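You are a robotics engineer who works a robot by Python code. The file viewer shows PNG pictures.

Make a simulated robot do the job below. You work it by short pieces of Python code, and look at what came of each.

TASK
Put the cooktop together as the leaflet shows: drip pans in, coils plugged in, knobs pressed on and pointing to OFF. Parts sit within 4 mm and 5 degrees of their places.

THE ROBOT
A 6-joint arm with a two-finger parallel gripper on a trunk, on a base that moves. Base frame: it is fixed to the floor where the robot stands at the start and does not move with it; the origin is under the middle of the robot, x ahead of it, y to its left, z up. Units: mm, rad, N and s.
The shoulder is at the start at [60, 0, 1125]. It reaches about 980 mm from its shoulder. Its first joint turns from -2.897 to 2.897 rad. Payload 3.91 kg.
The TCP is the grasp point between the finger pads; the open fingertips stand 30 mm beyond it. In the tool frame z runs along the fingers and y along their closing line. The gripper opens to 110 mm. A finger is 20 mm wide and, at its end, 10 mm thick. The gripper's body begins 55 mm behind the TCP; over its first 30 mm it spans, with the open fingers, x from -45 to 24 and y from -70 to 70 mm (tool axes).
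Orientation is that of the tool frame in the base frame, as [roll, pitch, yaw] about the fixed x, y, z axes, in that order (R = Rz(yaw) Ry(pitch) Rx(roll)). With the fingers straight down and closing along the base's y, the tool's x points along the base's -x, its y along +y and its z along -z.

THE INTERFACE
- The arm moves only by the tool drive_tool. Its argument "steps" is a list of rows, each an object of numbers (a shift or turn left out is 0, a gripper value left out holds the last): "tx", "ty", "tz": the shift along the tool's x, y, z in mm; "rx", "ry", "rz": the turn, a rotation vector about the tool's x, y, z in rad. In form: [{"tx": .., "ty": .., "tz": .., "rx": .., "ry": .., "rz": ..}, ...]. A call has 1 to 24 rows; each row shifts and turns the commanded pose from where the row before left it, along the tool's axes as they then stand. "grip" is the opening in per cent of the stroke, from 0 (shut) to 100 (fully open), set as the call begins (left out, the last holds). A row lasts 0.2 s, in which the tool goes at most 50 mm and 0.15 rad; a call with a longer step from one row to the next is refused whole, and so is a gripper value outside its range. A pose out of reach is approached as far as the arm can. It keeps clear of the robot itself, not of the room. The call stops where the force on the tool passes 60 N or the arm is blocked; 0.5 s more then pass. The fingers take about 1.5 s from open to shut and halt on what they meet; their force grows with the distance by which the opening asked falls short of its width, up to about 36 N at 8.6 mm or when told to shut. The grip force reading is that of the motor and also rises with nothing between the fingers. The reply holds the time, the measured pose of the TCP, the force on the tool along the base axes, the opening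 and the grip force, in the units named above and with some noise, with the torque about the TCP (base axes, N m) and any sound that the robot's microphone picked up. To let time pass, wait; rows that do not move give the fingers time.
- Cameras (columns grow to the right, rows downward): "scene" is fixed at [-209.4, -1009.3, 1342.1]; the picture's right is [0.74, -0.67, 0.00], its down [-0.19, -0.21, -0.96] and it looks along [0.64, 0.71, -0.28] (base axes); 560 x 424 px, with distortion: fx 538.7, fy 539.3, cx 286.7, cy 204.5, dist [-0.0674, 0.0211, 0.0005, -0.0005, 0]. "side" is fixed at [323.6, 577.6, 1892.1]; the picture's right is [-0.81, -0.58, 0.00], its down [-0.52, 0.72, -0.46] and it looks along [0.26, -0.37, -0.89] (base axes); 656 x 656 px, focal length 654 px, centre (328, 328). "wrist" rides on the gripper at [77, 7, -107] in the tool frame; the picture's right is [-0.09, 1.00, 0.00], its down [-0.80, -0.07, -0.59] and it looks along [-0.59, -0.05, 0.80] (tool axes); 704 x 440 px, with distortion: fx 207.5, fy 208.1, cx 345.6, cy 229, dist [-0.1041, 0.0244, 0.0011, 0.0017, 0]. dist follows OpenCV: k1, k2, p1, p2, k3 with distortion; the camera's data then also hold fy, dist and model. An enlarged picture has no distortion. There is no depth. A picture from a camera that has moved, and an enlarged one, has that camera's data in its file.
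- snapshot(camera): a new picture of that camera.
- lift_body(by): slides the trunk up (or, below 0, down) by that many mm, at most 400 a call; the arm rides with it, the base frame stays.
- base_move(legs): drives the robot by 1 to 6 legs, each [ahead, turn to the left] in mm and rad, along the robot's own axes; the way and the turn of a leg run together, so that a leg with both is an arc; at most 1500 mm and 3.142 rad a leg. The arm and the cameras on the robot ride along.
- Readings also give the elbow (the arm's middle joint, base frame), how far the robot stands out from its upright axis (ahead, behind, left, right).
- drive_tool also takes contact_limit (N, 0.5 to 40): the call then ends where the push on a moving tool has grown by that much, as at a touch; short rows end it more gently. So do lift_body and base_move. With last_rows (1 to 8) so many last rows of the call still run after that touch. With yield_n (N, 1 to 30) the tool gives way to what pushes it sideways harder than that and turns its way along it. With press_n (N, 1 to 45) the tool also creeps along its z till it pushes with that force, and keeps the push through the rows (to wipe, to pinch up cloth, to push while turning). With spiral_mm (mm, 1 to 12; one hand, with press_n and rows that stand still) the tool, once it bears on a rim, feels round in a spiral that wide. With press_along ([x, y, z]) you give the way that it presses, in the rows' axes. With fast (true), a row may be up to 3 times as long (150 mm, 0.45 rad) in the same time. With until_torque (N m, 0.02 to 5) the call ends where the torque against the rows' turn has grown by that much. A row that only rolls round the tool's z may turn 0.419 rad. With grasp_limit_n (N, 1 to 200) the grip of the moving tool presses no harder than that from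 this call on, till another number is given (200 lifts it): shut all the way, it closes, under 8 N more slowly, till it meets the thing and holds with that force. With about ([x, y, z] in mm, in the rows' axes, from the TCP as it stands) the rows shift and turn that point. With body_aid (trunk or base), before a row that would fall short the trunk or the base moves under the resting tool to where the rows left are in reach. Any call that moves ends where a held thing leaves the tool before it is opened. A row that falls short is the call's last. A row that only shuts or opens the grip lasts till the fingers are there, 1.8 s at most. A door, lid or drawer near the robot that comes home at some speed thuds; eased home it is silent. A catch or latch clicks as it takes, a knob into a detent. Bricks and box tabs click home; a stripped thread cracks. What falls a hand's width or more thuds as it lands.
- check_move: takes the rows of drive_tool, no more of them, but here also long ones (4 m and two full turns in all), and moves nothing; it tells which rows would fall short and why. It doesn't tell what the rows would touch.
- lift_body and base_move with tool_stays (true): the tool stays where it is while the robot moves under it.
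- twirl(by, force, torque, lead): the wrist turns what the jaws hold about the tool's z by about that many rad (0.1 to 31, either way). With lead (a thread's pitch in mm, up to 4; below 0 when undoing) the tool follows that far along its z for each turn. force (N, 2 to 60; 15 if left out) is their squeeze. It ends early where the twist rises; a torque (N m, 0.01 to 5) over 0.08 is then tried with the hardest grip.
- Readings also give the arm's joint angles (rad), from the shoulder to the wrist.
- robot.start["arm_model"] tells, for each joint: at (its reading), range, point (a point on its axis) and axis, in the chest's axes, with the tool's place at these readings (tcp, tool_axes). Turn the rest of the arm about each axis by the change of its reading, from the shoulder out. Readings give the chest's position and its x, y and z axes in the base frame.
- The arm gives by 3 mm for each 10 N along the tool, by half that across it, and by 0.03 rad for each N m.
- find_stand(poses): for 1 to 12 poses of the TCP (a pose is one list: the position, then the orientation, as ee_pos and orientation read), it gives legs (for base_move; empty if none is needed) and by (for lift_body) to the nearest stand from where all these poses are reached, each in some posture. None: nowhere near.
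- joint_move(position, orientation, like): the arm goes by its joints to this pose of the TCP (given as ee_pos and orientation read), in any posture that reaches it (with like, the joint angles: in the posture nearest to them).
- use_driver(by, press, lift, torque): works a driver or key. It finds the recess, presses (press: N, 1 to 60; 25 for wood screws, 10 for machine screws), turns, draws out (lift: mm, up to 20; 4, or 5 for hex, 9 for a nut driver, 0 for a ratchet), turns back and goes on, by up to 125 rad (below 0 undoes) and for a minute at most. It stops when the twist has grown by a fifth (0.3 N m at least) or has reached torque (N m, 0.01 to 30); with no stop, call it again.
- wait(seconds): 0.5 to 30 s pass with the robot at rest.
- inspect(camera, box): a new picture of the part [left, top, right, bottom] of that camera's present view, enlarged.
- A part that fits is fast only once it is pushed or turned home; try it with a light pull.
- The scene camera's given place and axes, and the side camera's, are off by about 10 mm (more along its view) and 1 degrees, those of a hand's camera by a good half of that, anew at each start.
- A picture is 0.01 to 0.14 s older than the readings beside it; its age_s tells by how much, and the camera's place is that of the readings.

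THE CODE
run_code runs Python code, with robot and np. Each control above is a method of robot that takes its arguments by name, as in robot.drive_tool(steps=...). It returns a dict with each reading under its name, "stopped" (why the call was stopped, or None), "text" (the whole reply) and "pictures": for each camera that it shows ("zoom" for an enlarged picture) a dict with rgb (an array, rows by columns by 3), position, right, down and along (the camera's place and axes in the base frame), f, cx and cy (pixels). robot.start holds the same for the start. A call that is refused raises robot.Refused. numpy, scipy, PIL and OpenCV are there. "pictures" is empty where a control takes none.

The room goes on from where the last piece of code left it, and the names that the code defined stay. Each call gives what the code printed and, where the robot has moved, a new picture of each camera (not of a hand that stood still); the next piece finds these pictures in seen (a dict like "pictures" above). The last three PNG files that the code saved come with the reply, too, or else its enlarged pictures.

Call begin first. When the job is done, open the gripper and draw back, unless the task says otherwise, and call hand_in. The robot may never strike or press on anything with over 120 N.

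Request:
begin()

```text
The code runs in /workdir/runs/start0.
time_s: 0.0
ee_pos: [386.3, -89.6, 1162.9]
orientation: [-3.141, 0.0, 3.14]
force: [0.0, 0.1, -0.2]
moment: [-0.01, 0.01, -0.01]
finger_gap: 109.8
finger_force: 0.1
joint angles: [0.265, -0.089, 0.0, 2.203, 0.0, 1.028, -0.265]
elbow: [65.4, 0.6, 1526.4]
trunk travel left (down, up): [-550.0, 60.0]
robot x, y, heading: [1.3, 4.0, -0.001]
stands out: [438.0, 260.0, 263.0, 263.0]
chest position: [0.1, -0.6, 1124.4]
chest axes: [[1.0, 0.0, 0.0], [0.0, 1.0, 0.0], [0.0, 0.0, 1.0]]
at 0 s; pictures: scene, wrist, side
```

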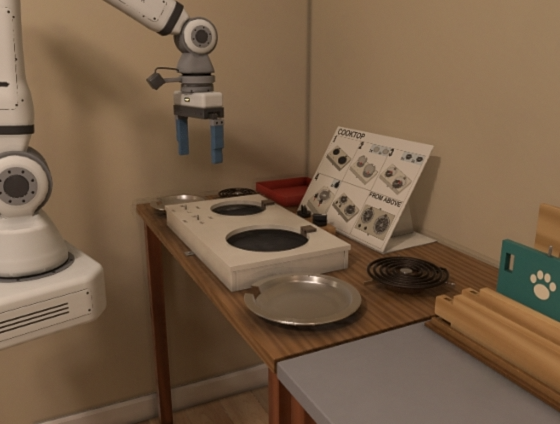

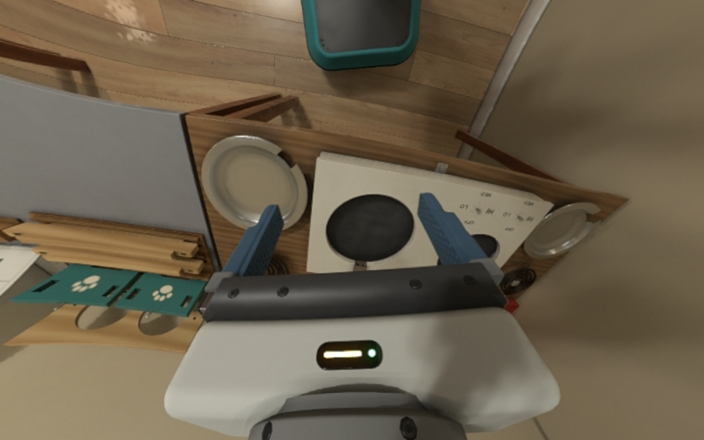

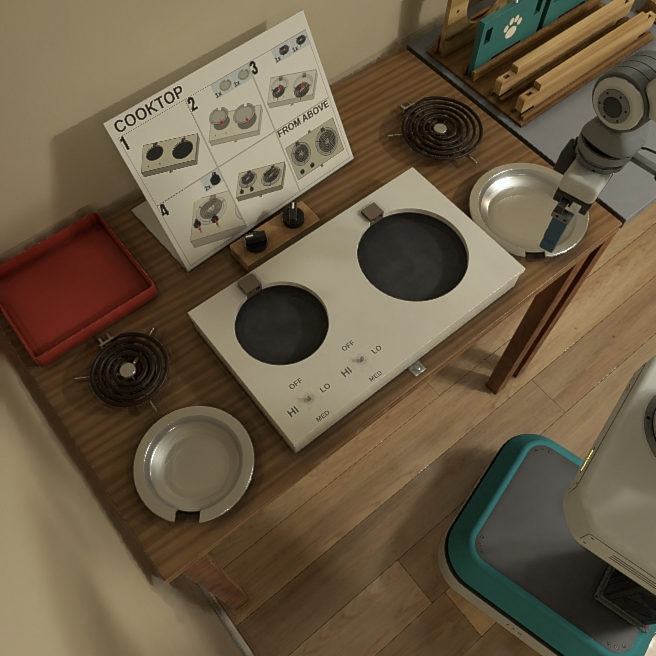

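```python
print(robot.start.keys())
print(robot.start['arm_model'])
r=robot.inspect(camera='side',box=[100,10,360,270])
print(r['text'])
print({k:v for k,v in r['pictures']['zoom'].items() if k!='rgb'}, r['pictures']['zoom']['rgb'].shape)
r=robot.inspect(camera='scene',box=[295,115,440,260])
```

```text
dict_keys(['stopped', 'text', 'time_s', 'ee_pos', 'orientation', 'force', 'moment', 'finger_gap', 'finger_force', 'joint angles', 'elbow', 'trunk travel left (down, up)', 'robot x, y, heading', 'stands out', 'chest position', 'chest axes', 'pictures', 'arm_model'])
{'at': [0.26459, -0.08866, 0.0, 2.20295, 0.0, 1.0273, -0.26477], 'range': [[-2.86234, 2.86234], [-1.46608, 2.05949], [0.0, 0.0], [0.03491, 2.56563], [-2.86234, 2.86234], [-2.00713, 2.00713], [-3.00197, 3.00197]], 'point': [[60.0, 0.0, -159.8], [60.0, 0.0, 0.2], [49.7, 2.8, 119.7], [62.1, -0.6, 401.9], [178.8, -32.2, 373.1], [386.6, -88.6, 243.0], [386.6, -88.6, 173.0]], 'axis': [[0.0, 0.0, -1.0], [0.2616, 0.9652, 0.0], [0.0, 0.0, 0.0], [0.2616, 0.9652, 0.0], [0.8262, -0.2239, -0.5171], [0.2615, 0.9652, 0.0], [0.0001, -0.0001, -1.0]], 'slides': [False, False, False, False, False, False, False], 'tcp': [386.7, -88.6, 38.0], 'tool_axes': [[-1.0, -0.0001, -0.0001], [-0.0001, 1.0, -0.0001], [0.0001, -0.0001, -1.0]]}
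2.52 times; it has an f, cx and cy of its own
{'position': array([ 323.6,  577.6, 1892.1]), 'right': array([-0.815 , -0.5794,  0.    ]), 'down': array([-0.5153,  0.7249, -0.4571]), 'along': array([ 0.2649, -0.3726, -0.8894]), 'f': 1650.2, 'cx': 575.3, 'cy': 802.3, 'age_s': 0.075} (656, 656, 3)
at 0 s; pictures: 002_zoom.png, 003_zoom.png
```

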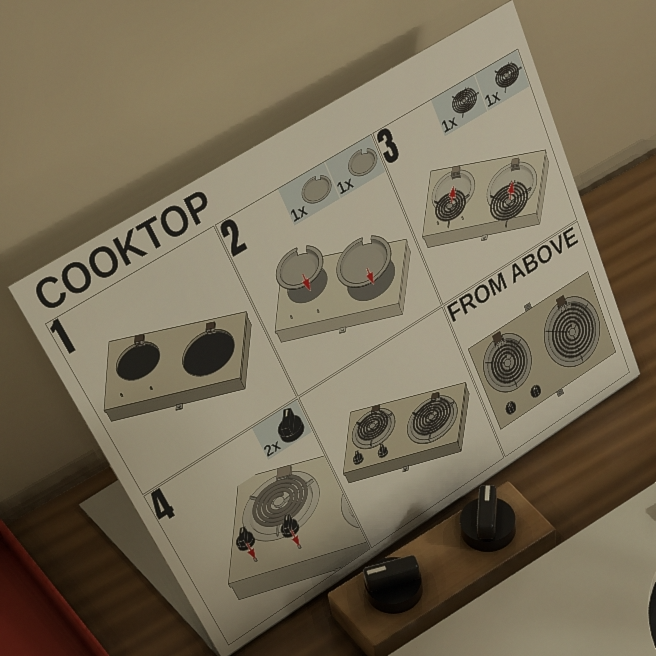

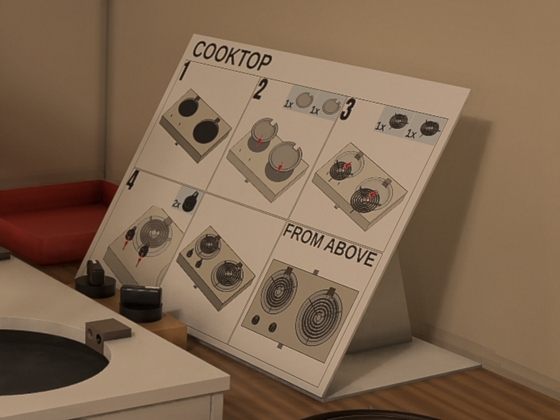

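```python
r=robot.inspect(camera='side',box=[195,60,285,150])
r=robot.inspect(camera='side',box=[255,25,355,125])
r=robot.inspect(camera='side',box=[265,95,355,185])
```

```text
at 0 s; pictures: 004_zoom.png, 005_zoom.png, 006_zoom.png
```

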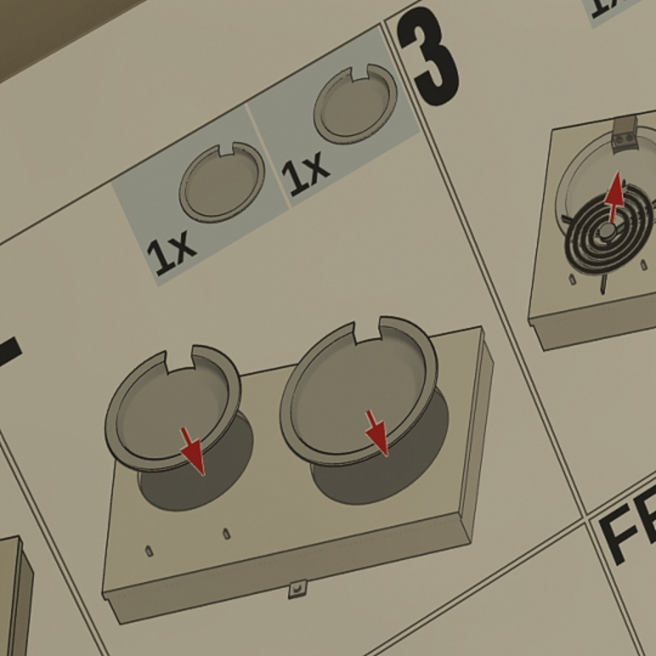

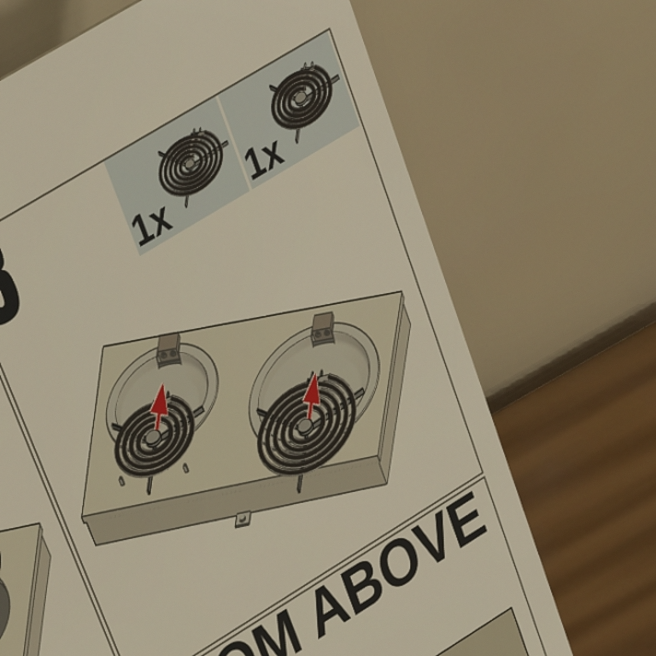

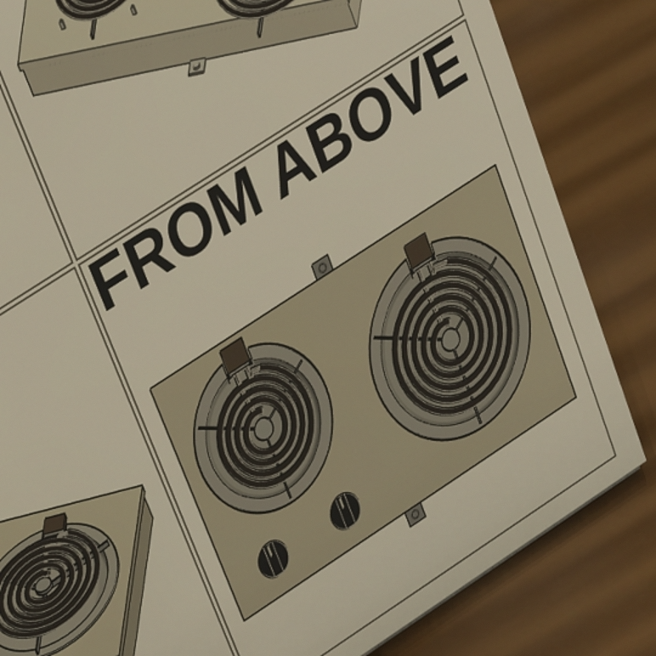

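```python
r=robot.inspect(camera='side',box=[165,160,265,260])
r=robot.inspect(camera='side',box=[225,180,325,280])
r=robot.inspect(camera='side',box=[275,325,395,445])
```

```text
at 0 s; pictures: 007_zoom.png, 008_zoom.png, 009_zoom.png
```

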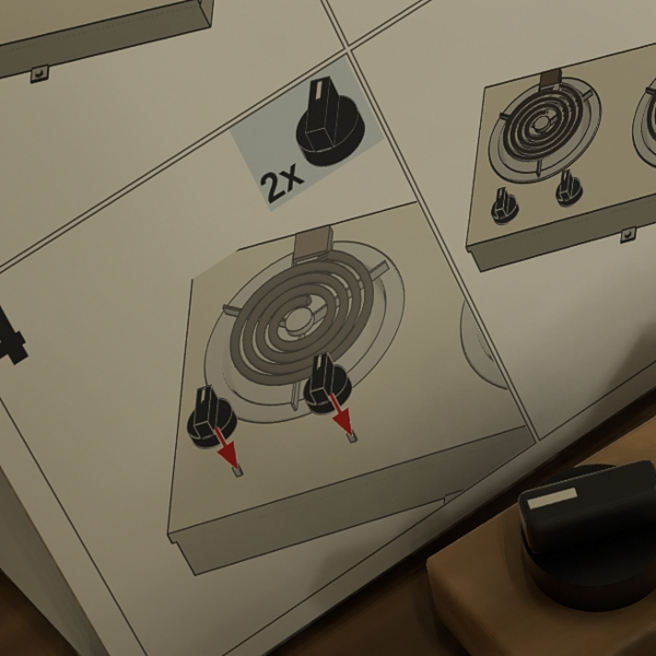

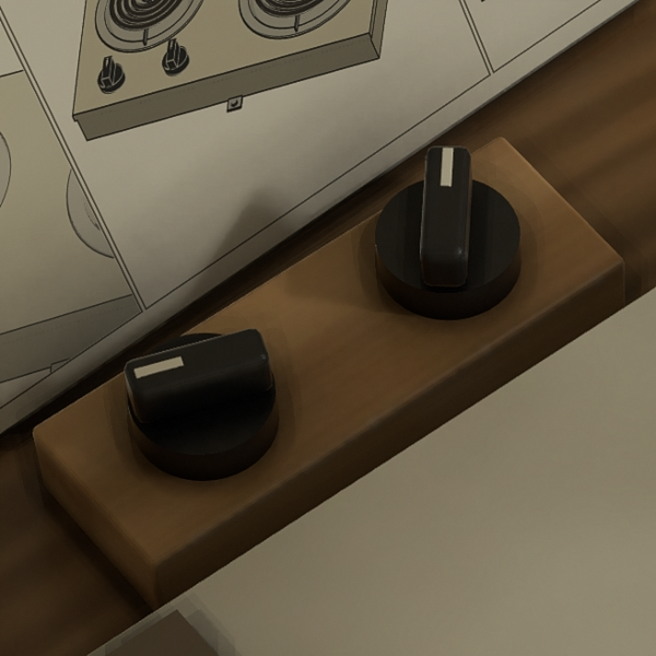

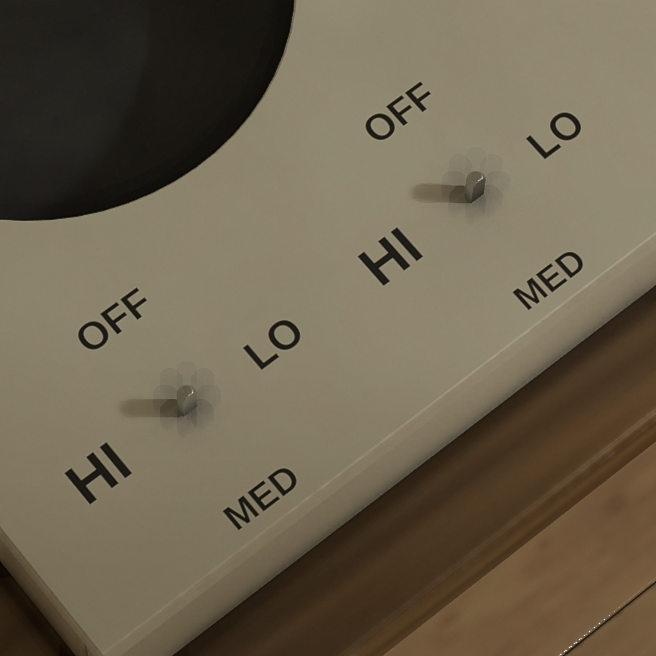

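```python
r=robot.inspect(camera='side',box=[65,310,185,430])
r=robot.inspect(camera='side',box=[380,70,500,190])
r=robot.inspect(camera='scene',box=[350,235,470,325])
```

```text
at 0 s; pictures: 010_zoom.png, 011_zoom.png, 012_zoom.png
```

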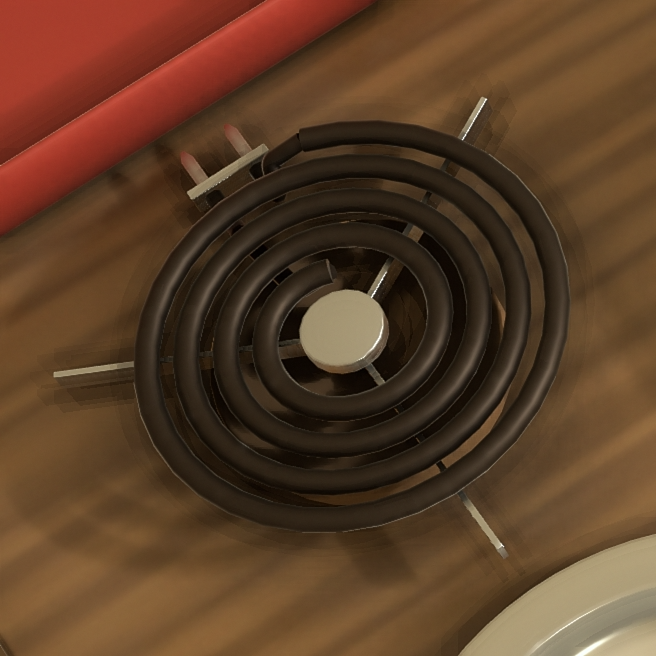

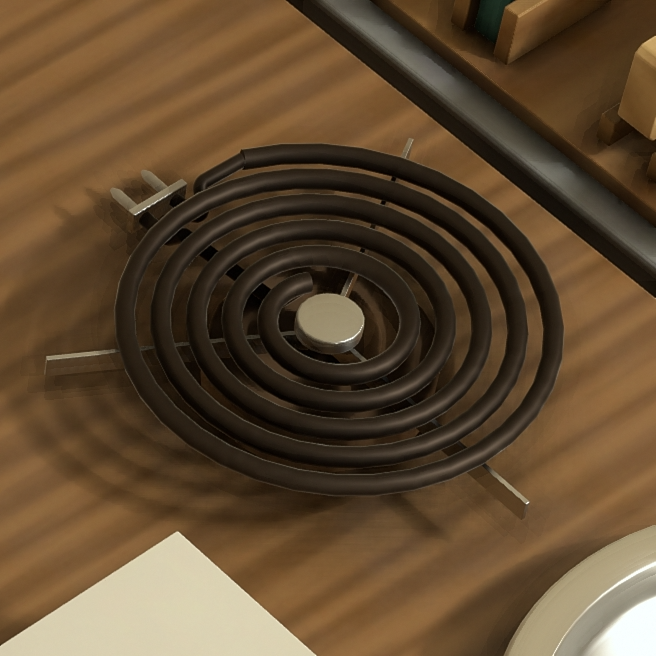

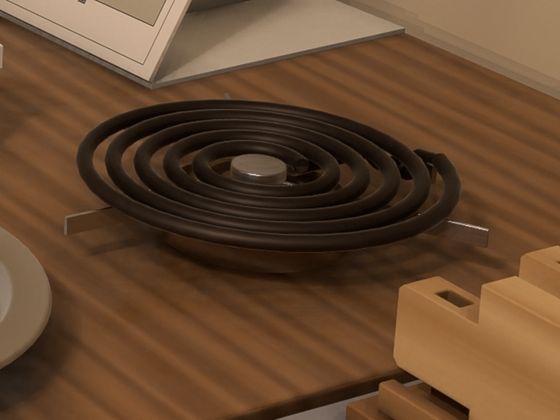

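```python
r=robot.inspect(camera='side',box=[125,395,265,535])
r=robot.inspect(camera='scene',box=[235,245,375,350])
r=robot.inspect(camera='scene',box=[215,195,335,285])
```

```text
at 0 s; pictures: 013_zoom.png, 014_zoom.png, 015_zoom.png
```

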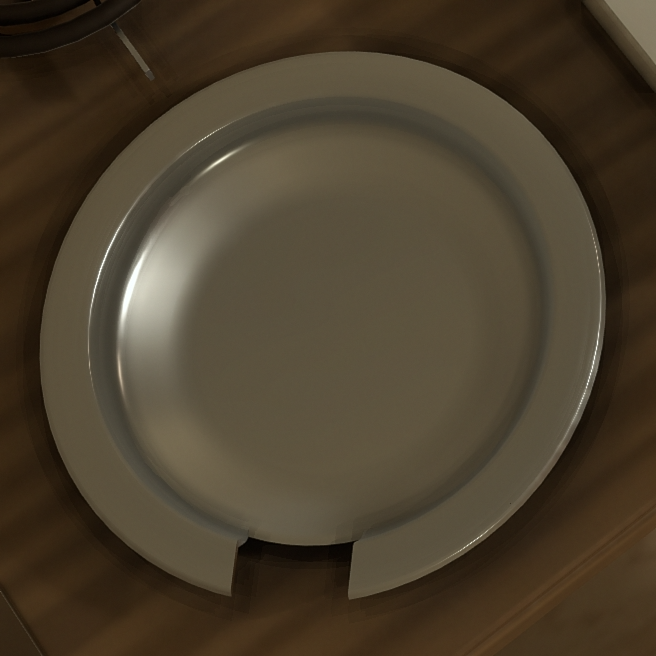

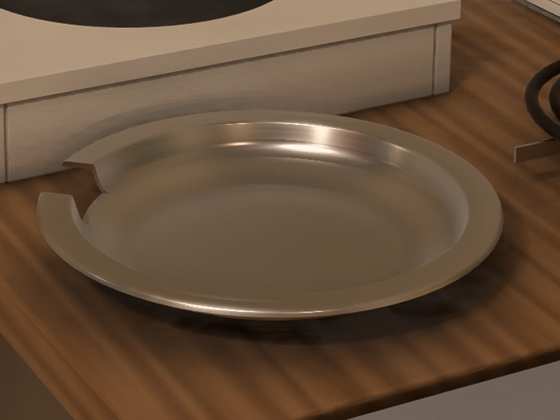

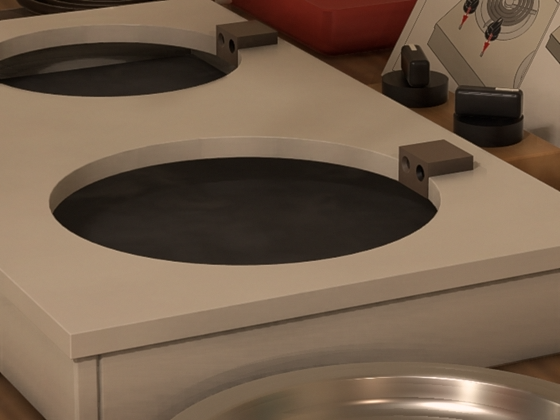

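```python
r=robot.inspect(camera='side',box=[220,260,340,380])
r=robot.inspect(camera='side',box=[345,185,475,315])
r=robot.inspect(camera='scene',box=[135,165,275,270])
```

```text
at 0 s; pictures: 016_zoom.png, 017_zoom.png, 018_zoom.png
```

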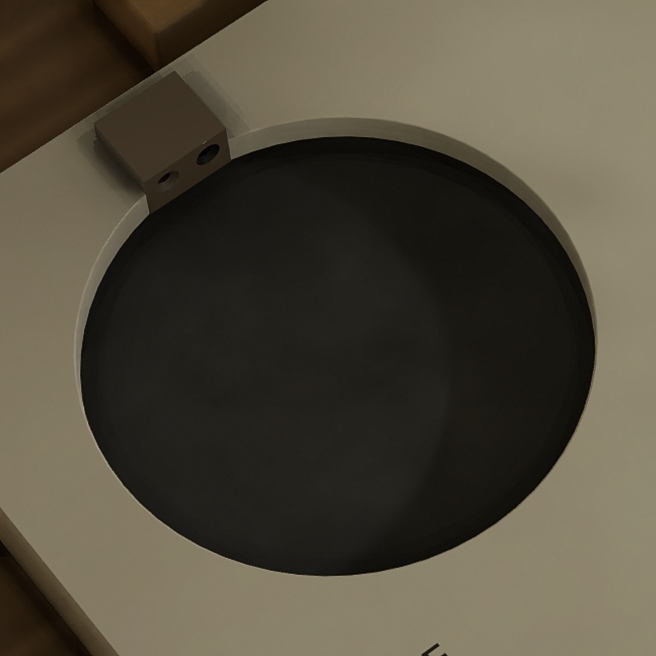

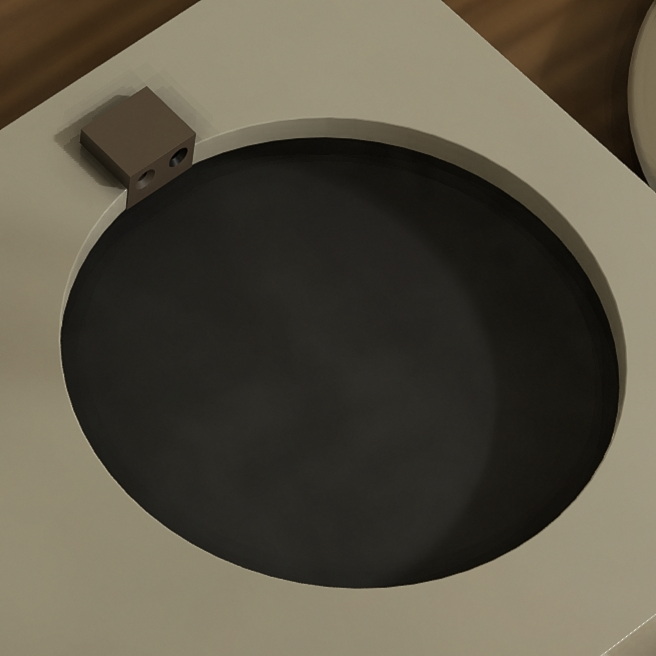

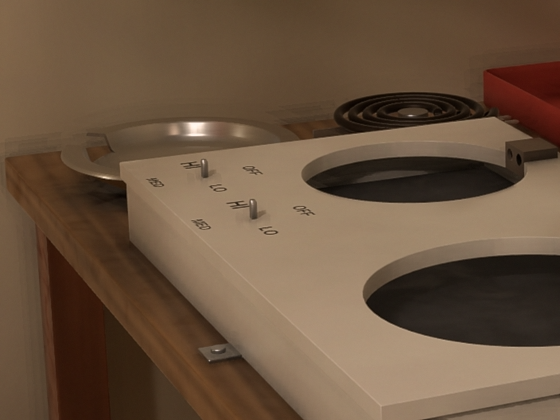

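```python
import cv2, json, pickle
from PIL import Image, ImageDraw
from scipy.spatial.transform import Rotation as Rot
from scipy.optimize import least_squares
np.set_printoptions(precision=3,suppress=True,linewidth=160)
P0=robot.start['pictures']
for k,v in P0.items(): print(k,{a:b for a,b in v.items() if a!='rgb'})
def camR(c):
    R=np.array([c['right'],c['down'],c['along']],float).T
    u,s,vt=np.linalg.svd(R); return u@vt
def camK(c):
    return np.array([[c['f'],0,c['cx']],[0,c.get('fy',c['f']),c['cy']],[0,0,1.]])
def camD(c):
    d=c.get('dist',None)
    return np.zeros(5) if d is None else np.array(d,float)
def ray(c,uv):
    uv=np.array(uv,float).reshape(-1,1,2)
    n=cv2.undistortPointsIter(uv,camK(c),camD(c),None,None,(3,50,1e-9)).reshape(-1,2)
    d=np.c_[n,np.ones(len(n))]@camR(c).T
    return np.array(c['position'],float),d/np.linalg.norm(d,axis=1,keepdims=True)
def proj(c,P):
    P=np.array(P,float).reshape(-1,3)
    Q=(P-np.array(c['position']))@camR(c)
    uv,_=cv2.projectPoints(Q,np.zeros(3),np.zeros(3),camK(c),camD(c))
    return uv.reshape(-1,2)
def onz(c,uv,z):
    o,d=ray(c,uv); t=(z-o[2])/d[:,2]; return o+d*t[:,None]
def tri(obs):
    A=np.zeros((3,3));b=np.zeros(3);L=[]
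    for c,uv in obs:
        o,d=ray(c,uv);d=d[0];M=np.eye(3)-np.outer(d,d);A+=M;b+=M@o;L.append((M,o))
    p=np.linalg.solve(A,b)
    return p,[round(float(np.linalg.norm(M@(p-o))),1) for M,o in L]
sc,sd=P0['scene'],P0['side']
for n,a,b in [('FR',(230,267),(524,269)),('BR',(350,246),(413,168)),('FL',(165,205),(296,447)),('coilB',(405.5,271),(440.5,128.5)),('coilS',(238,193),(128,370)),('shaftL',(186,205),(309,397)),('shaftR',(198,215),(362,358))]:
    print(n,tri([(sc,a),(sd,b)]))
```

```text
scene {'position': array([ -209.4, -1009.3,  1342.1]), 'right': array([ 0.743, -0.669,  0.   ]), 'down': array([-0.186, -0.206, -0.961]), 'along': array([ 0.643,  0.714, -0.278]), 'f': 538.7, 'cx': 286.7, 'cy': 204.5, 'fy': 539.3, 'dist': array([-0.067,  0.021,  0.001, -0.001,  0.   ]), 'model': 'radial', 'age_s': 0.104}
wrist {'position': array([ 308.4,  -82.9, 1270.5]), 'right': array([0.087, 0.996, 0.   ]), 'down': array([ 0.802, -0.07 ,  0.594]), 'along': array([ 0.592, -0.051, -0.805]), 'f': 207.5, 'cx': 345.6, 'cy': 229.0, 'fy': 208.1, 'dist': array([-0.104,  0.024,  0.001,  0.002,  0.   ]), 'model': 'radial', 'age_s': 0.029}
side {'position': array([ 323.6,  577.6, 1892.1]), 'right': array([-0.815, -0.579,  0.   ]), 'down': array([-0.515,  0.725, -0.457]), 'along': array([ 0.265, -0.373, -0.889]), 'f': 654.0, 'cx': 328.0, 'cy': 328.0, 'age_s': 0.075}
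FR (array([ 405.462, -141.828,  897.886]), [3.7, 3.7])
BR (array([ 691.608, -226.128,  896.446]), [3.4, 3.4])
FL (array([539.715, 360.722, 901.224]), [1.2, 1.2])
coilB (array([ 711.326, -370.702,  871.94 ]), [4.9, 4.9])
coilS (array([853.321, 414.33 , 873.535]), [3.5, 3.5])
shaftL (array([567.896, 286.028, 912.455]), [0.4, 0.4])
shaftR (array([538.289, 179.667, 912.588]), [0.8, 0.8])
at 0 s; pictures: none, as the robot has not moved
```

```python
print(onz(sd,[(165,580),(620,222),(410,45),(417,369)],845))
print('pans',onz(sd,[(194,464),(530,210),(188,517),(536,256)],865))
print('holes',onz(sd,[(281.5,323),(413,255)],898))
print('knobs',onz(sd,[(256,238),(293,213)],900))
print('leaflet bottom',onz(sd,[(188,270),(353,158)],845))
print('leaflet top',tri([(sd,(104,123)),(sc,(337.5,126))]),tri([(sd,(304,11)),(sc,(434,145.5))]))
print('base',onz(sd,[(445,545),(520,440)],250))
def RM(o): return Rot.from_euler('xyz',o).as_matrix()
ST={'r':robot.start}
def upd(r):
    if 'ee_pos' in r: ST['r']=r
    return r
def pose():
    r=ST['r']; return np.array(r['ee_pos'],float),RM(r['orientation'])
def Rdown(yaw_deg,tilt_deg=0):
    # yaw 0: tool x = -x base, tool y = +y ; tilt about the tool's y
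    R0=np.diag([-1.,1,-1])
    return Rot.from_euler('z',yaw_deg,degrees=True).as_matrix()@R0@Rot.from_euler('y',tilt_deg,degrees=True).as_matrix()
def rows_to(p0,R0,p1,R1,step=40,rstep=0.13,nmin=1,rv=None):
    if rv is None: rv=Rot.from_matrix(R0.T@R1).as_rotvec()
    n=int(max(nmin,np.ceil(np.linalg.norm(p1-p0)/step),np.ceil(np.linalg.norm(rv)/rstep)))
    rows=[];R=R0.copy()
    for i in range(n):
        t=R.T@((p1-p0)/n)
        rows.append(dict(tx=float(t[0]),ty=float(t[1]),tz=float(t[2]),rx=float(rv[0]/n),ry=float(rv[1]/n),rz=float(rv[2]/n)))
        R=R@Rot.from_rotvec(rv/n).as_matrix()
    return rows
def brief(r):
    p=np.array(r['ee_pos']);R=RM(r['orientation'])
    yaw=np.degrees(np.arctan2(-R[0,1],R[1,1]))
    s=f"t={r['time_s']} p={p} yaw={yaw:.2f} z={R[:,2]} F={np.array(r['force'])} M={np.array(r['moment'])} gap={r['finger_gap']} ff={r['finger_force']} stop={r['stopped']}"
    for l in r['text'].split('\n'):
        if any(w in l.lower() for w in ['sound','click','thud','heard','short']): s+='\n   !! '+l
    print(s)
def goto(p,R=None,step=40,rstep=0.13,nmin=1,quiet=False,**kw):
    p0,R0=pose()
    if R is None: R=R0
    rows=rows_to(p0,R0,np.array(p,float),R,step,rstep,nmin)
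    while rows:
        r=upd(robot.drive_tool(steps=rows[:24],**kw)); rows=rows[24:]
        if r['stopped']: break
    if not quiet or r['stopped']: brief(r)
    return r
def check(p,R):
    p0,R0=pose()
    rows=rows_to(p0,R0,np.array(p,float),R,100,0.4)
    return robot.check_move(steps=rows)['text']
def eul(R): return list(Rot.from_matrix(R).as_euler('xyz'))
for p in [(500,-300,900),(711,-371,900),(853,414,900),(660,480,900),(790,130,930)]:
    print(p,check(p,Rdown(-15)))
```

```text
[[ 588.387  627.866  845.   ]
 [ 303.693 -384.033  845.   ]
 [ 907.535 -571.418  845.   ]
 [ 462.357  114.555  845.   ]]
pans [[ 662.377  470.017  865.   ]
 [ 458.671 -290.911  865.   ]
 [ 615.619  538.331  865.   ]
 [ 399.974 -201.724  865.   ]]
holes [[690.276 199.529 898.   ]
 [580.276 -49.418 898.   ]]
knobs [[834.388  87.191 900.   ]
 [813.032   2.42  900.   ]]
leaflet bottom [[ 921.933  191.709  845.   ]
 [ 823.217 -214.825  845.   ]]
leaflet top (array([1061.768,  158.028, 1108.253]), [2.5, 2.5]) (array([ 969.606, -255.454, 1105.194]), [4.0, 4.0])
base [[ 241.71   205.816  250.   ]
 [ 217.287 -132.628  250.   ]]
(500, -300, 900) every row is in reach
(711, -371, 900) every row is in reach
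(853, 414, 900) would fall short: row 7, 8 (row 7: the arm is stretched; short by 49.0 mm and 0.017 rad; no clear posture reaches the last pose from here; it does with the base 300.0 mm ahead and 0.0 to the left; with body_aid the robot looks for a place from which the rows are in reach)
(660, 480, 900) every row is in reach
(790, 130, 930) every row is in reach
at 0 s; pictures: scene, wrist, side
```

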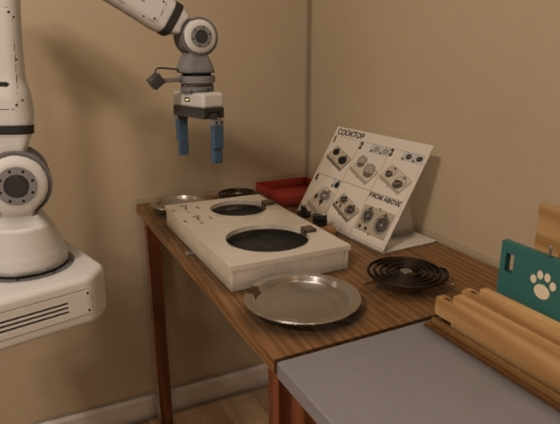

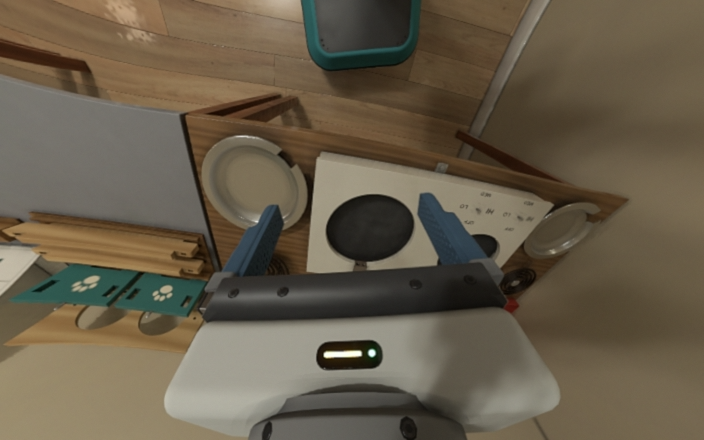

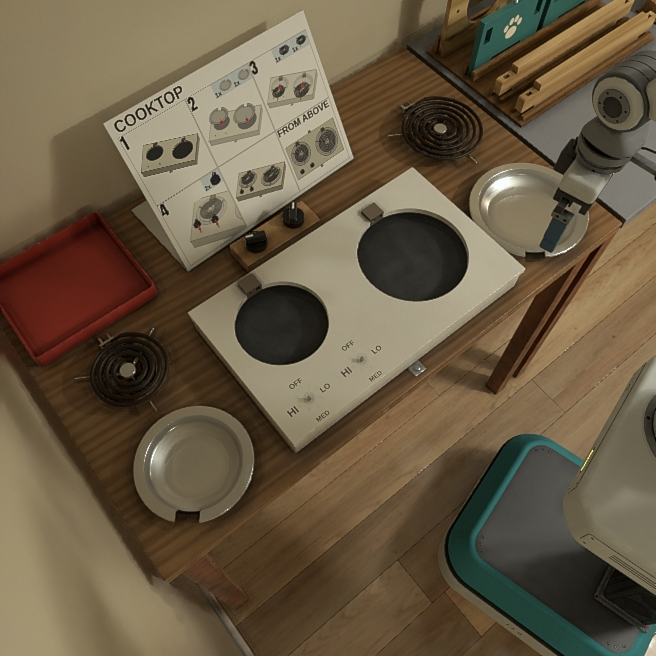

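```python
VIEWS={}
HE_t0=np.array([77,7,-107.]);
def meanpose(n=3):
    ps=[];Rs=[]
    for i in range(n):
        r=upd(robot.wait(seconds=0.5)); ps.append(r['ee_pos']);Rs.append(r['orientation'])
    p=np.mean(ps,0);R=Rot.from_euler('xyz',Rs).mean().as_matrix()
    return p,R,np.std(ps,0)
def view(name,boxes=(),n=3):
    p,R,s=meanpose(n)
    r=robot.snapshot(camera='wrist'); c=r['pictures']['wrist']
    v=dict(p=p,R=R,cam=c,zooms=[])
    for b in boxes:
        z=robot.inspect(camera='wrist',box=list(b))['pictures']['zoom']; v['zooms'].append(z)
    VIEWS[name]=v
    return v
goto((560,0,1050),Rdown(-15))
v=view('a0',[(200,40,500,260)])
print(v['p'],v['R'].T@(v['cam']['position']-v['p']),v['R'].T@camR(v['cam']))
print({k:x for k,x in v['zooms'][0].items() if k!='rgb'},v['zooms'][0]['rgb'].shape)
print(meanpose(6))
```

```text
t=1.7 p=[ 557.8    2.  1050.8] yaw=-14.82 z=[ 0.002  0.002 -1.   ] F=[-0.4 -0.2 -0.8] M=[ 0.   -0.01 -0.01] gap=109.8 ff=0.1 stop=None
[ 558.767    2.033 1050.033] [  77.25     6.139 -107.317] [[-0.089 -0.8   -0.594]
 [ 0.996 -0.07  -0.054]
 [ 0.001 -0.596  0.803]]
{'position': array([ 485.4,   27.2, 1157.3]), 'right': array([0.34 , 0.941, 0.003]), 'down': array([ 0.754, -0.274,  0.597]), 'along': array([ 0.562, -0.2  , -0.802]), 'f': 374.1, 'cx': 344.9, 'cy': 382.8, 'age_s': 0.033} (442, 704, 3)
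(array([ 559.   ,    2.2  , 1049.883]), array([[-0.967,  0.255,  0.002],
       [ 0.255,  0.967,  0.004],
       [-0.001,  0.005, -1.   ]]), array([0.   , 0.   , 0.037]))
at 6 s; pictures: scene, wrist, side, 030_zoom.png
```

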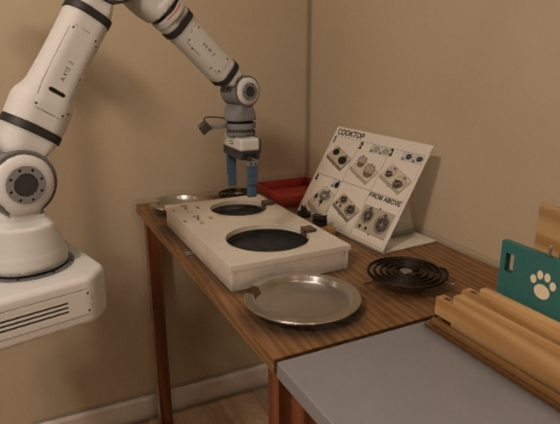

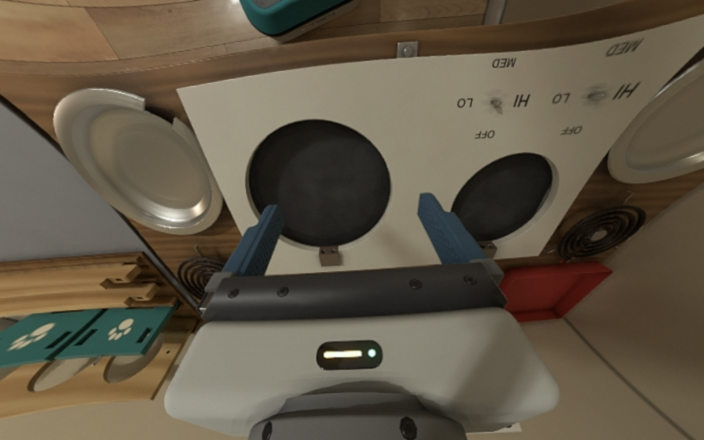

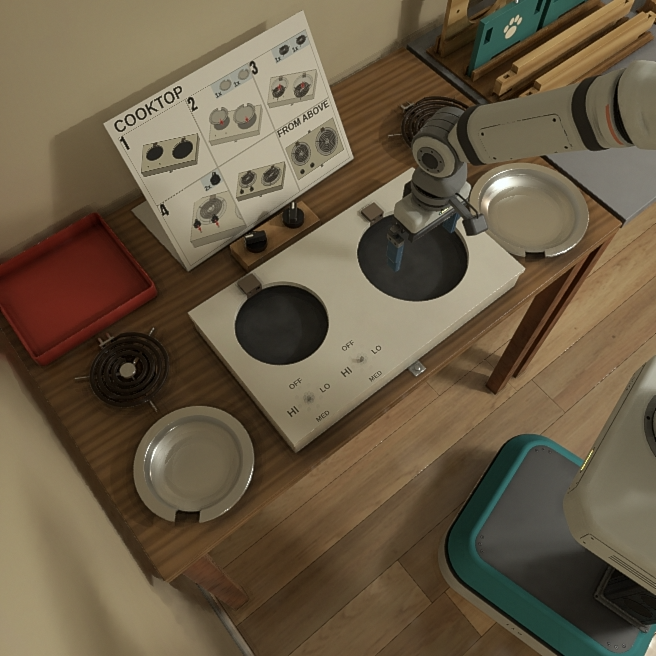

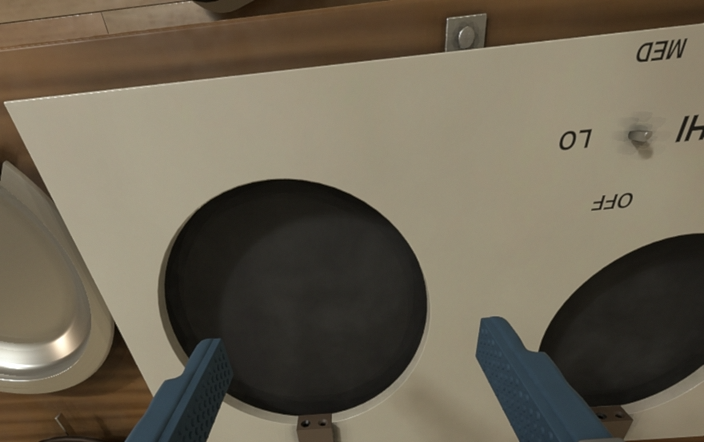

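```python
def boxfor(c,P,pad=10):
    uv=proj(c,P); l,t=uv.min(0)-pad; r_,b=uv.max(0)+pad
    H,W=c['rgb'].shape[:2]
    return [int(max(0,l)),int(max(0,t)),int(min(W,r_)),int(min(H,b))]
def view3(name,groups,pad=8,n=2):
    v=view(name,n=n)
    for g in groups:
        z=robot.inspect(camera='wrist',box=boxfor(v['cam'],g,pad))['pictures']['zoom']; v['zooms'].append(z)
    return v
def ring(c,r,z,n=16):
    a=np.linspace(0,2*np.pi,n,endpoint=False); return np.c_[c[0]+r*np.cos(a),c[1]+r*np.sin(a),np.full(n,z)]
dial=[ring((568,286),50,898),ring((538,180),50,898)]
for i,(yaw,p,tl) in enumerate([(-15,(555,233,1000),0),(30,(555,233,990),0),(75,(555,233,1020),0),(120,(555,233,1000),0),(-60,(555,233,990),0),(-105,(555,233,1020),0),(-140,(555,233,1000),0)]):
    if i==4: goto((555,233,1020),Rdown(30),quiet=True)
    if i==0: goto((555,233,1050),Rdown(-15),quiet=True)
    goto(p,Rdown(yaw,tl))
    view3('d%d'%i,dial)
ims=[Image.fromarray(VIEWS['d%d'%i]['cam']['rgb']) for i in range(6)]
def sheet(ims,cols,fn,size=None):
    ims=[Image.fromarray(np.asarray(i)) for i in ims]
    if size: ims=[i.resize((size,int(size*i.height/i.width)),Image.LANCZOS) for i in ims]
    w=max(i.width for i in ims);h=max(i.height for i in ims);rows=(len(ims)+cols-1)//cols
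    S=Image.new('RGB',(w*cols,h*rows))
    for k,i in enumerate(ims): S.paste(i,((k%cols)*w,(k//cols)*h))
    S.save(fn)
sheet(ims,2,'s.png')
sheet([VIEWS['d%d'%i]['zooms'][k]['rgb'] for i in (0,2,5) for k in (0,1)],2,'s2.png')
```

```text
t=8.7 p=[ 554.2  233.9 1001.1] yaw=-15.39 z=[-0.005  0.001 -1.   ] F=[ 0.2 -0.3  0. ] M=[-0.01 -0.01 -0.03] gap=109.8 ff=0.1 stop=None
t=11.5 p=[556.6 234.6 990.1] yaw=29.94 z=[-0.004  0.005 -1.   ] F=[-0.1  0.1 -0.3] M=[ 0.03 -0.02 -0.01] gap=109.8 ff=0.0 stop=None
t=14.4 p=[ 554.7  231.1 1019.5] yaw=75.49 z=[ 0.001  0.001 -1.   ] F=[0.5 0.6 0. ] M=[-0.01  0.   -0.05] gap=109.8 ff=0.1 stop=None
t=16.9 p=[555.  234.1 999.2] yaw=119.84 z=[ 0.001 -0.007 -1.   ] F=[ 1.   0.4 -0.1] M=[-0.01  0.04  0.02] gap=109.8 ff=0.1 stop=None
t=24.0 p=[556.1 234.2 990.8] yaw=-60.20 z=[ 0.002  0.004 -1.   ] F=[-0.8  0.1  1.3] M=[ 0.   -0.02  0.03] gap=109.8 ff=0.1 stop=None
t=26.8 p=[ 555.   232.5 1020.9] yaw=-105.00 z=[ 0.002 -0.002 -1.   ] F=[0.6 0.3 0.2] M=[ 0.02 -0.04 -0.01] gap=109.8 ff=0.1 stop=None
t=29.1 p=[555.7 233.8 999. ] yaw=-139.95 z=[-0.003 -0.004 -1.   ] F=[ 0.6 -0.8  1.3] M=[ 0.01  0.02 -0.01] gap=109.8 ff=0.1 stop=None
at 30 s; pictures: scene, wrist, side, s.png, s2.png
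```

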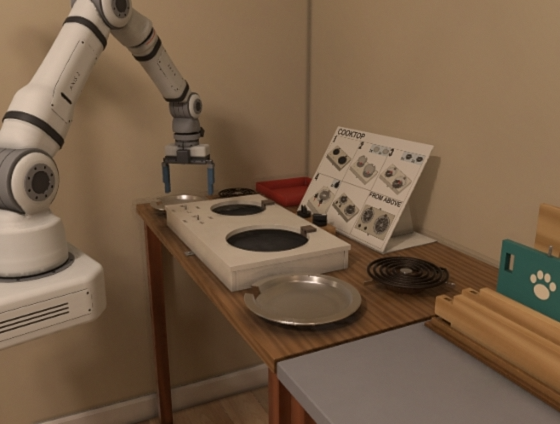

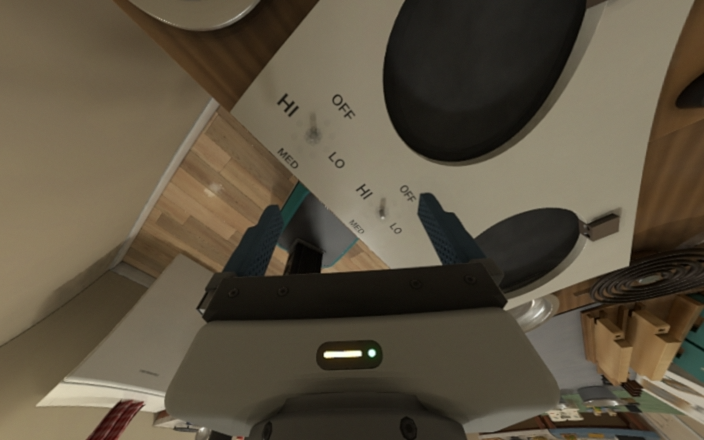

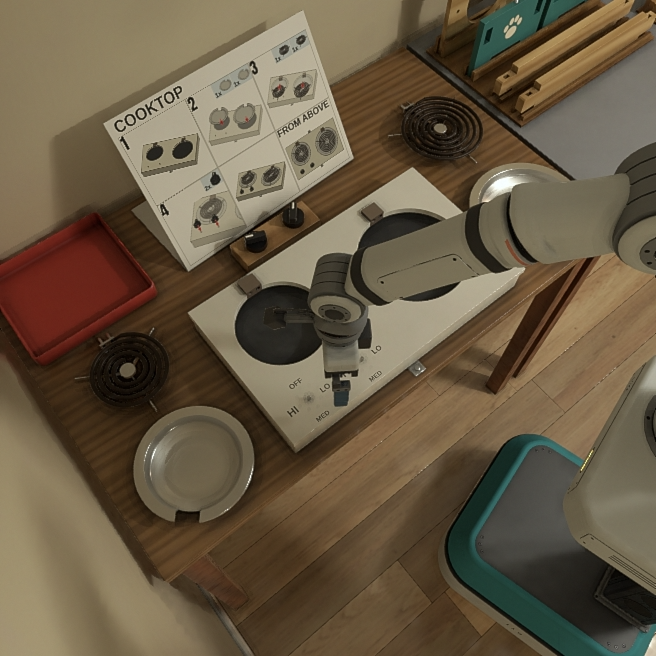

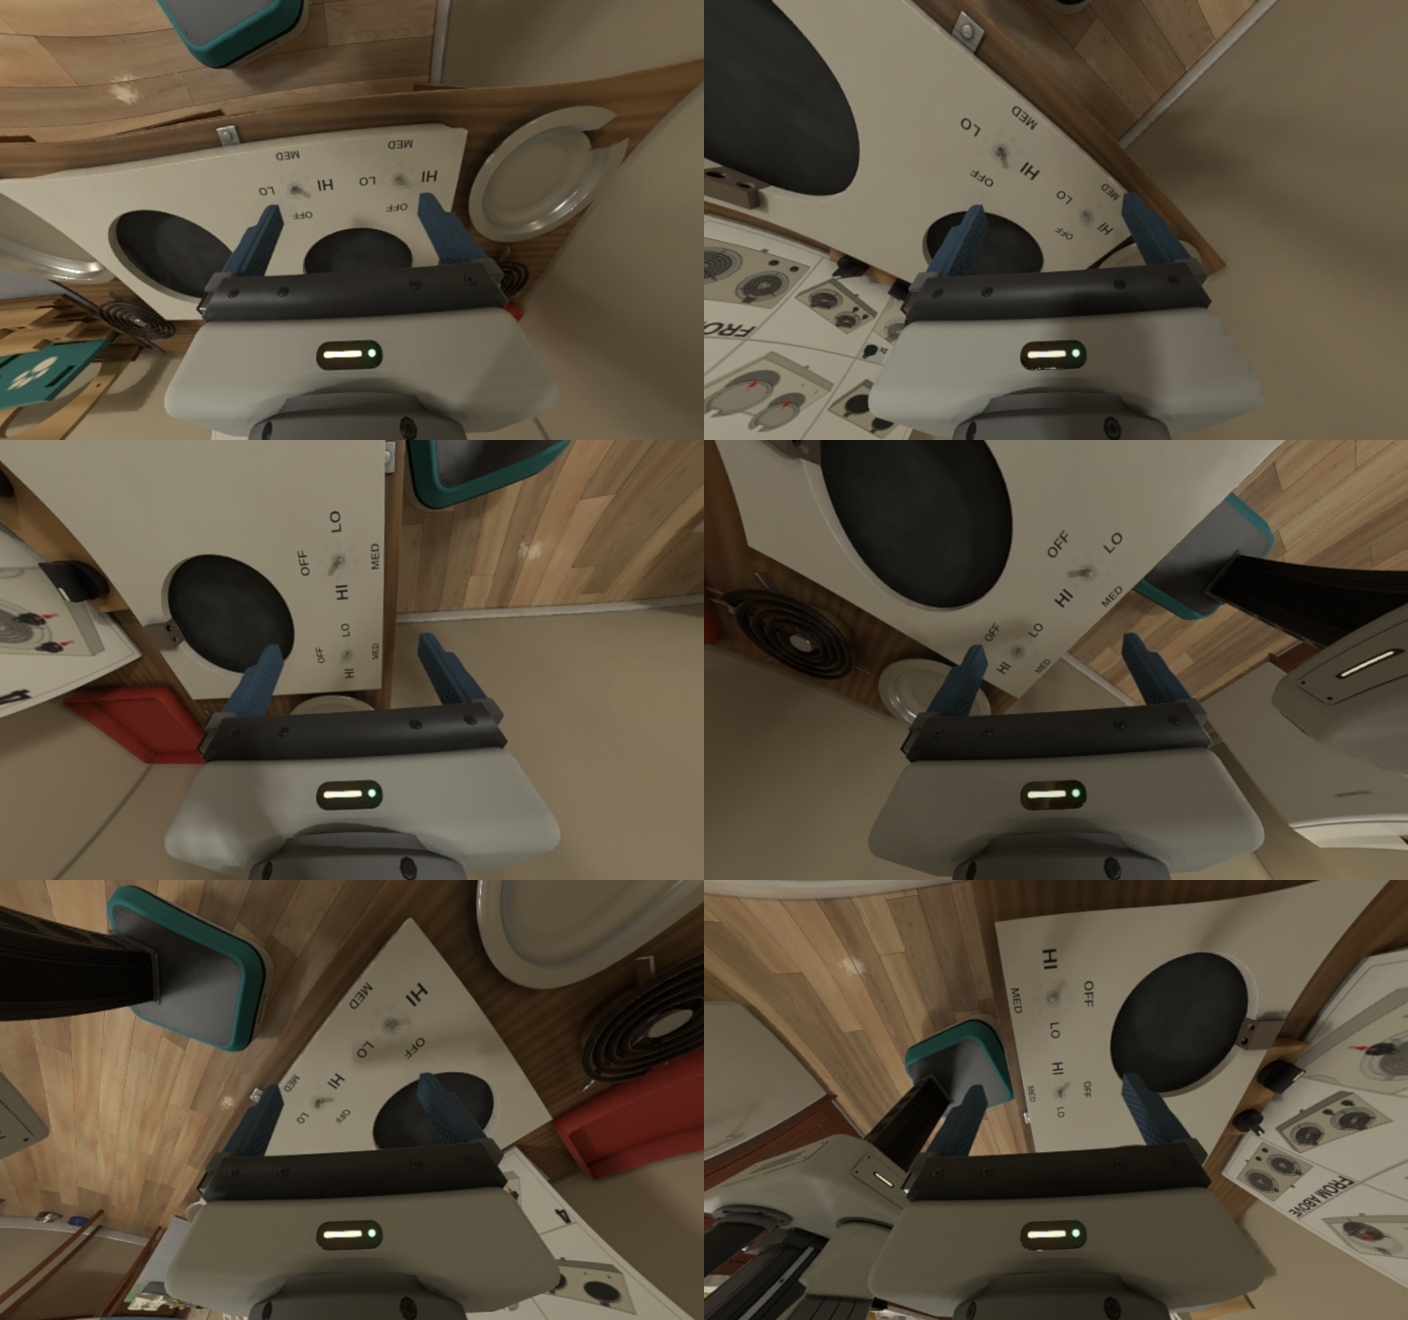

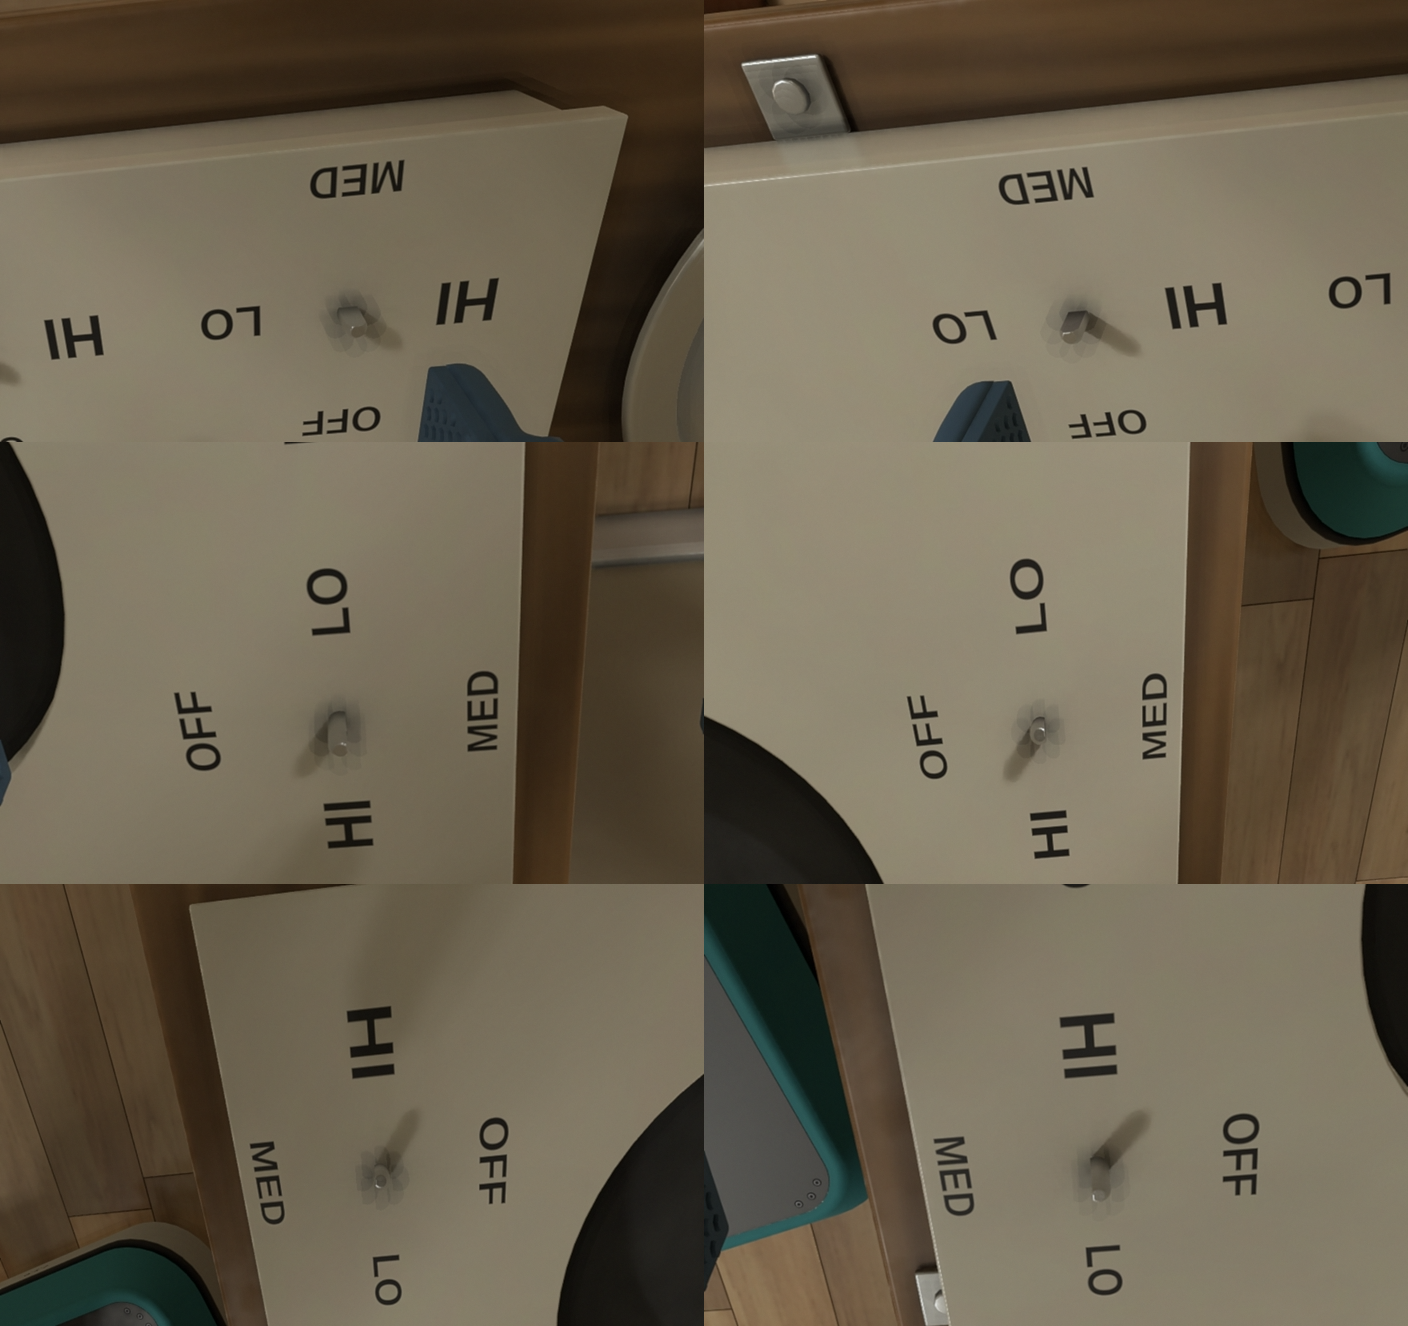

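```python
CORR={'wrist':np.zeros(6),'side':np.zeros(6),'scene':np.zeros(6)}
def fix(c,x):
    if isinstance(x,str): x=CORR[x]
    R=camR(c); R2=R@Rot.from_rotvec(x[:3]).as_matrix()
    d=dict(c); d['position']=np.array(c['position'],float)+R@x[3:]; d['right'],d['down'],d['along']=R2.T
    return d
def rect(c,cen,z,half,res=0.2,ang=-15):
    # top-down picture: up = direction ang, left = ang+90
    n=int(2*half/res); a=np.radians(ang); u=np.array([np.cos(a),np.sin(a)]); w=np.array([-np.sin(a),np.cos(a)])
    g=(np.arange(n)-(n-1)/2)*res
    X,Y=np.meshgrid(g,g)
    P=np.array(cen[:2])+(-Y[...,None])*u+(-X[...,None])*w
    P3=np.c_[P.reshape(-1,2),np.full(n*n,z)]
    Q=(P3-np.array(c['position']))@camR(c)
    x=Q[:,0]/Q[:,2];y=Q[:,1]/Q[:,2];k=camD(c);r2=x*x+y*y
    s=1+k[0]*r2+k[1]*r2*r2; xd=x*s+2*k[2]*x*y+k[3]*(r2+2*x*x); yd=y*s+k[2]*(r2+2*y*y)+2*k[3]*x*y
    K=camK(c);mx=(xd*K[0,0]+K[0,2]).reshape(n,n).astype('f4');my=(yd*K[1,1]+K[1,2]).reshape(n,n).astype('f4')
    im=cv2.remap(np.ascontiguousarray(c['rgb']),mx,my,cv2.INTER_CUBIC)
    def back(px):
        px=np.array(px,float).reshape(-1,2)
        return np.c_[np.array(cen[:2])-((px[:,1]-(n-1)/2)*res)[:,None]*u-((px[:,0]-(n-1)/2)*res)[:,None]*w,np.full(len(px),z)]
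    return im,back
print(VIEWS['d0']['zooms'][0]['right'],repr(VIEWS['d0']['zooms'][0]['right'].tolist()))
sheet([rect(VIEWS['d%d'%i]['zooms'][k],[(568,286),(538,180)][k],898,60,0.4)[0] for k in (0,1) for i in range(7)],7,'s.png',size=250)
```

```text
[0.35  0.937 0.001] [0.3502, 0.9367, 0.0007]
at 30 s; pictures: s.png
```

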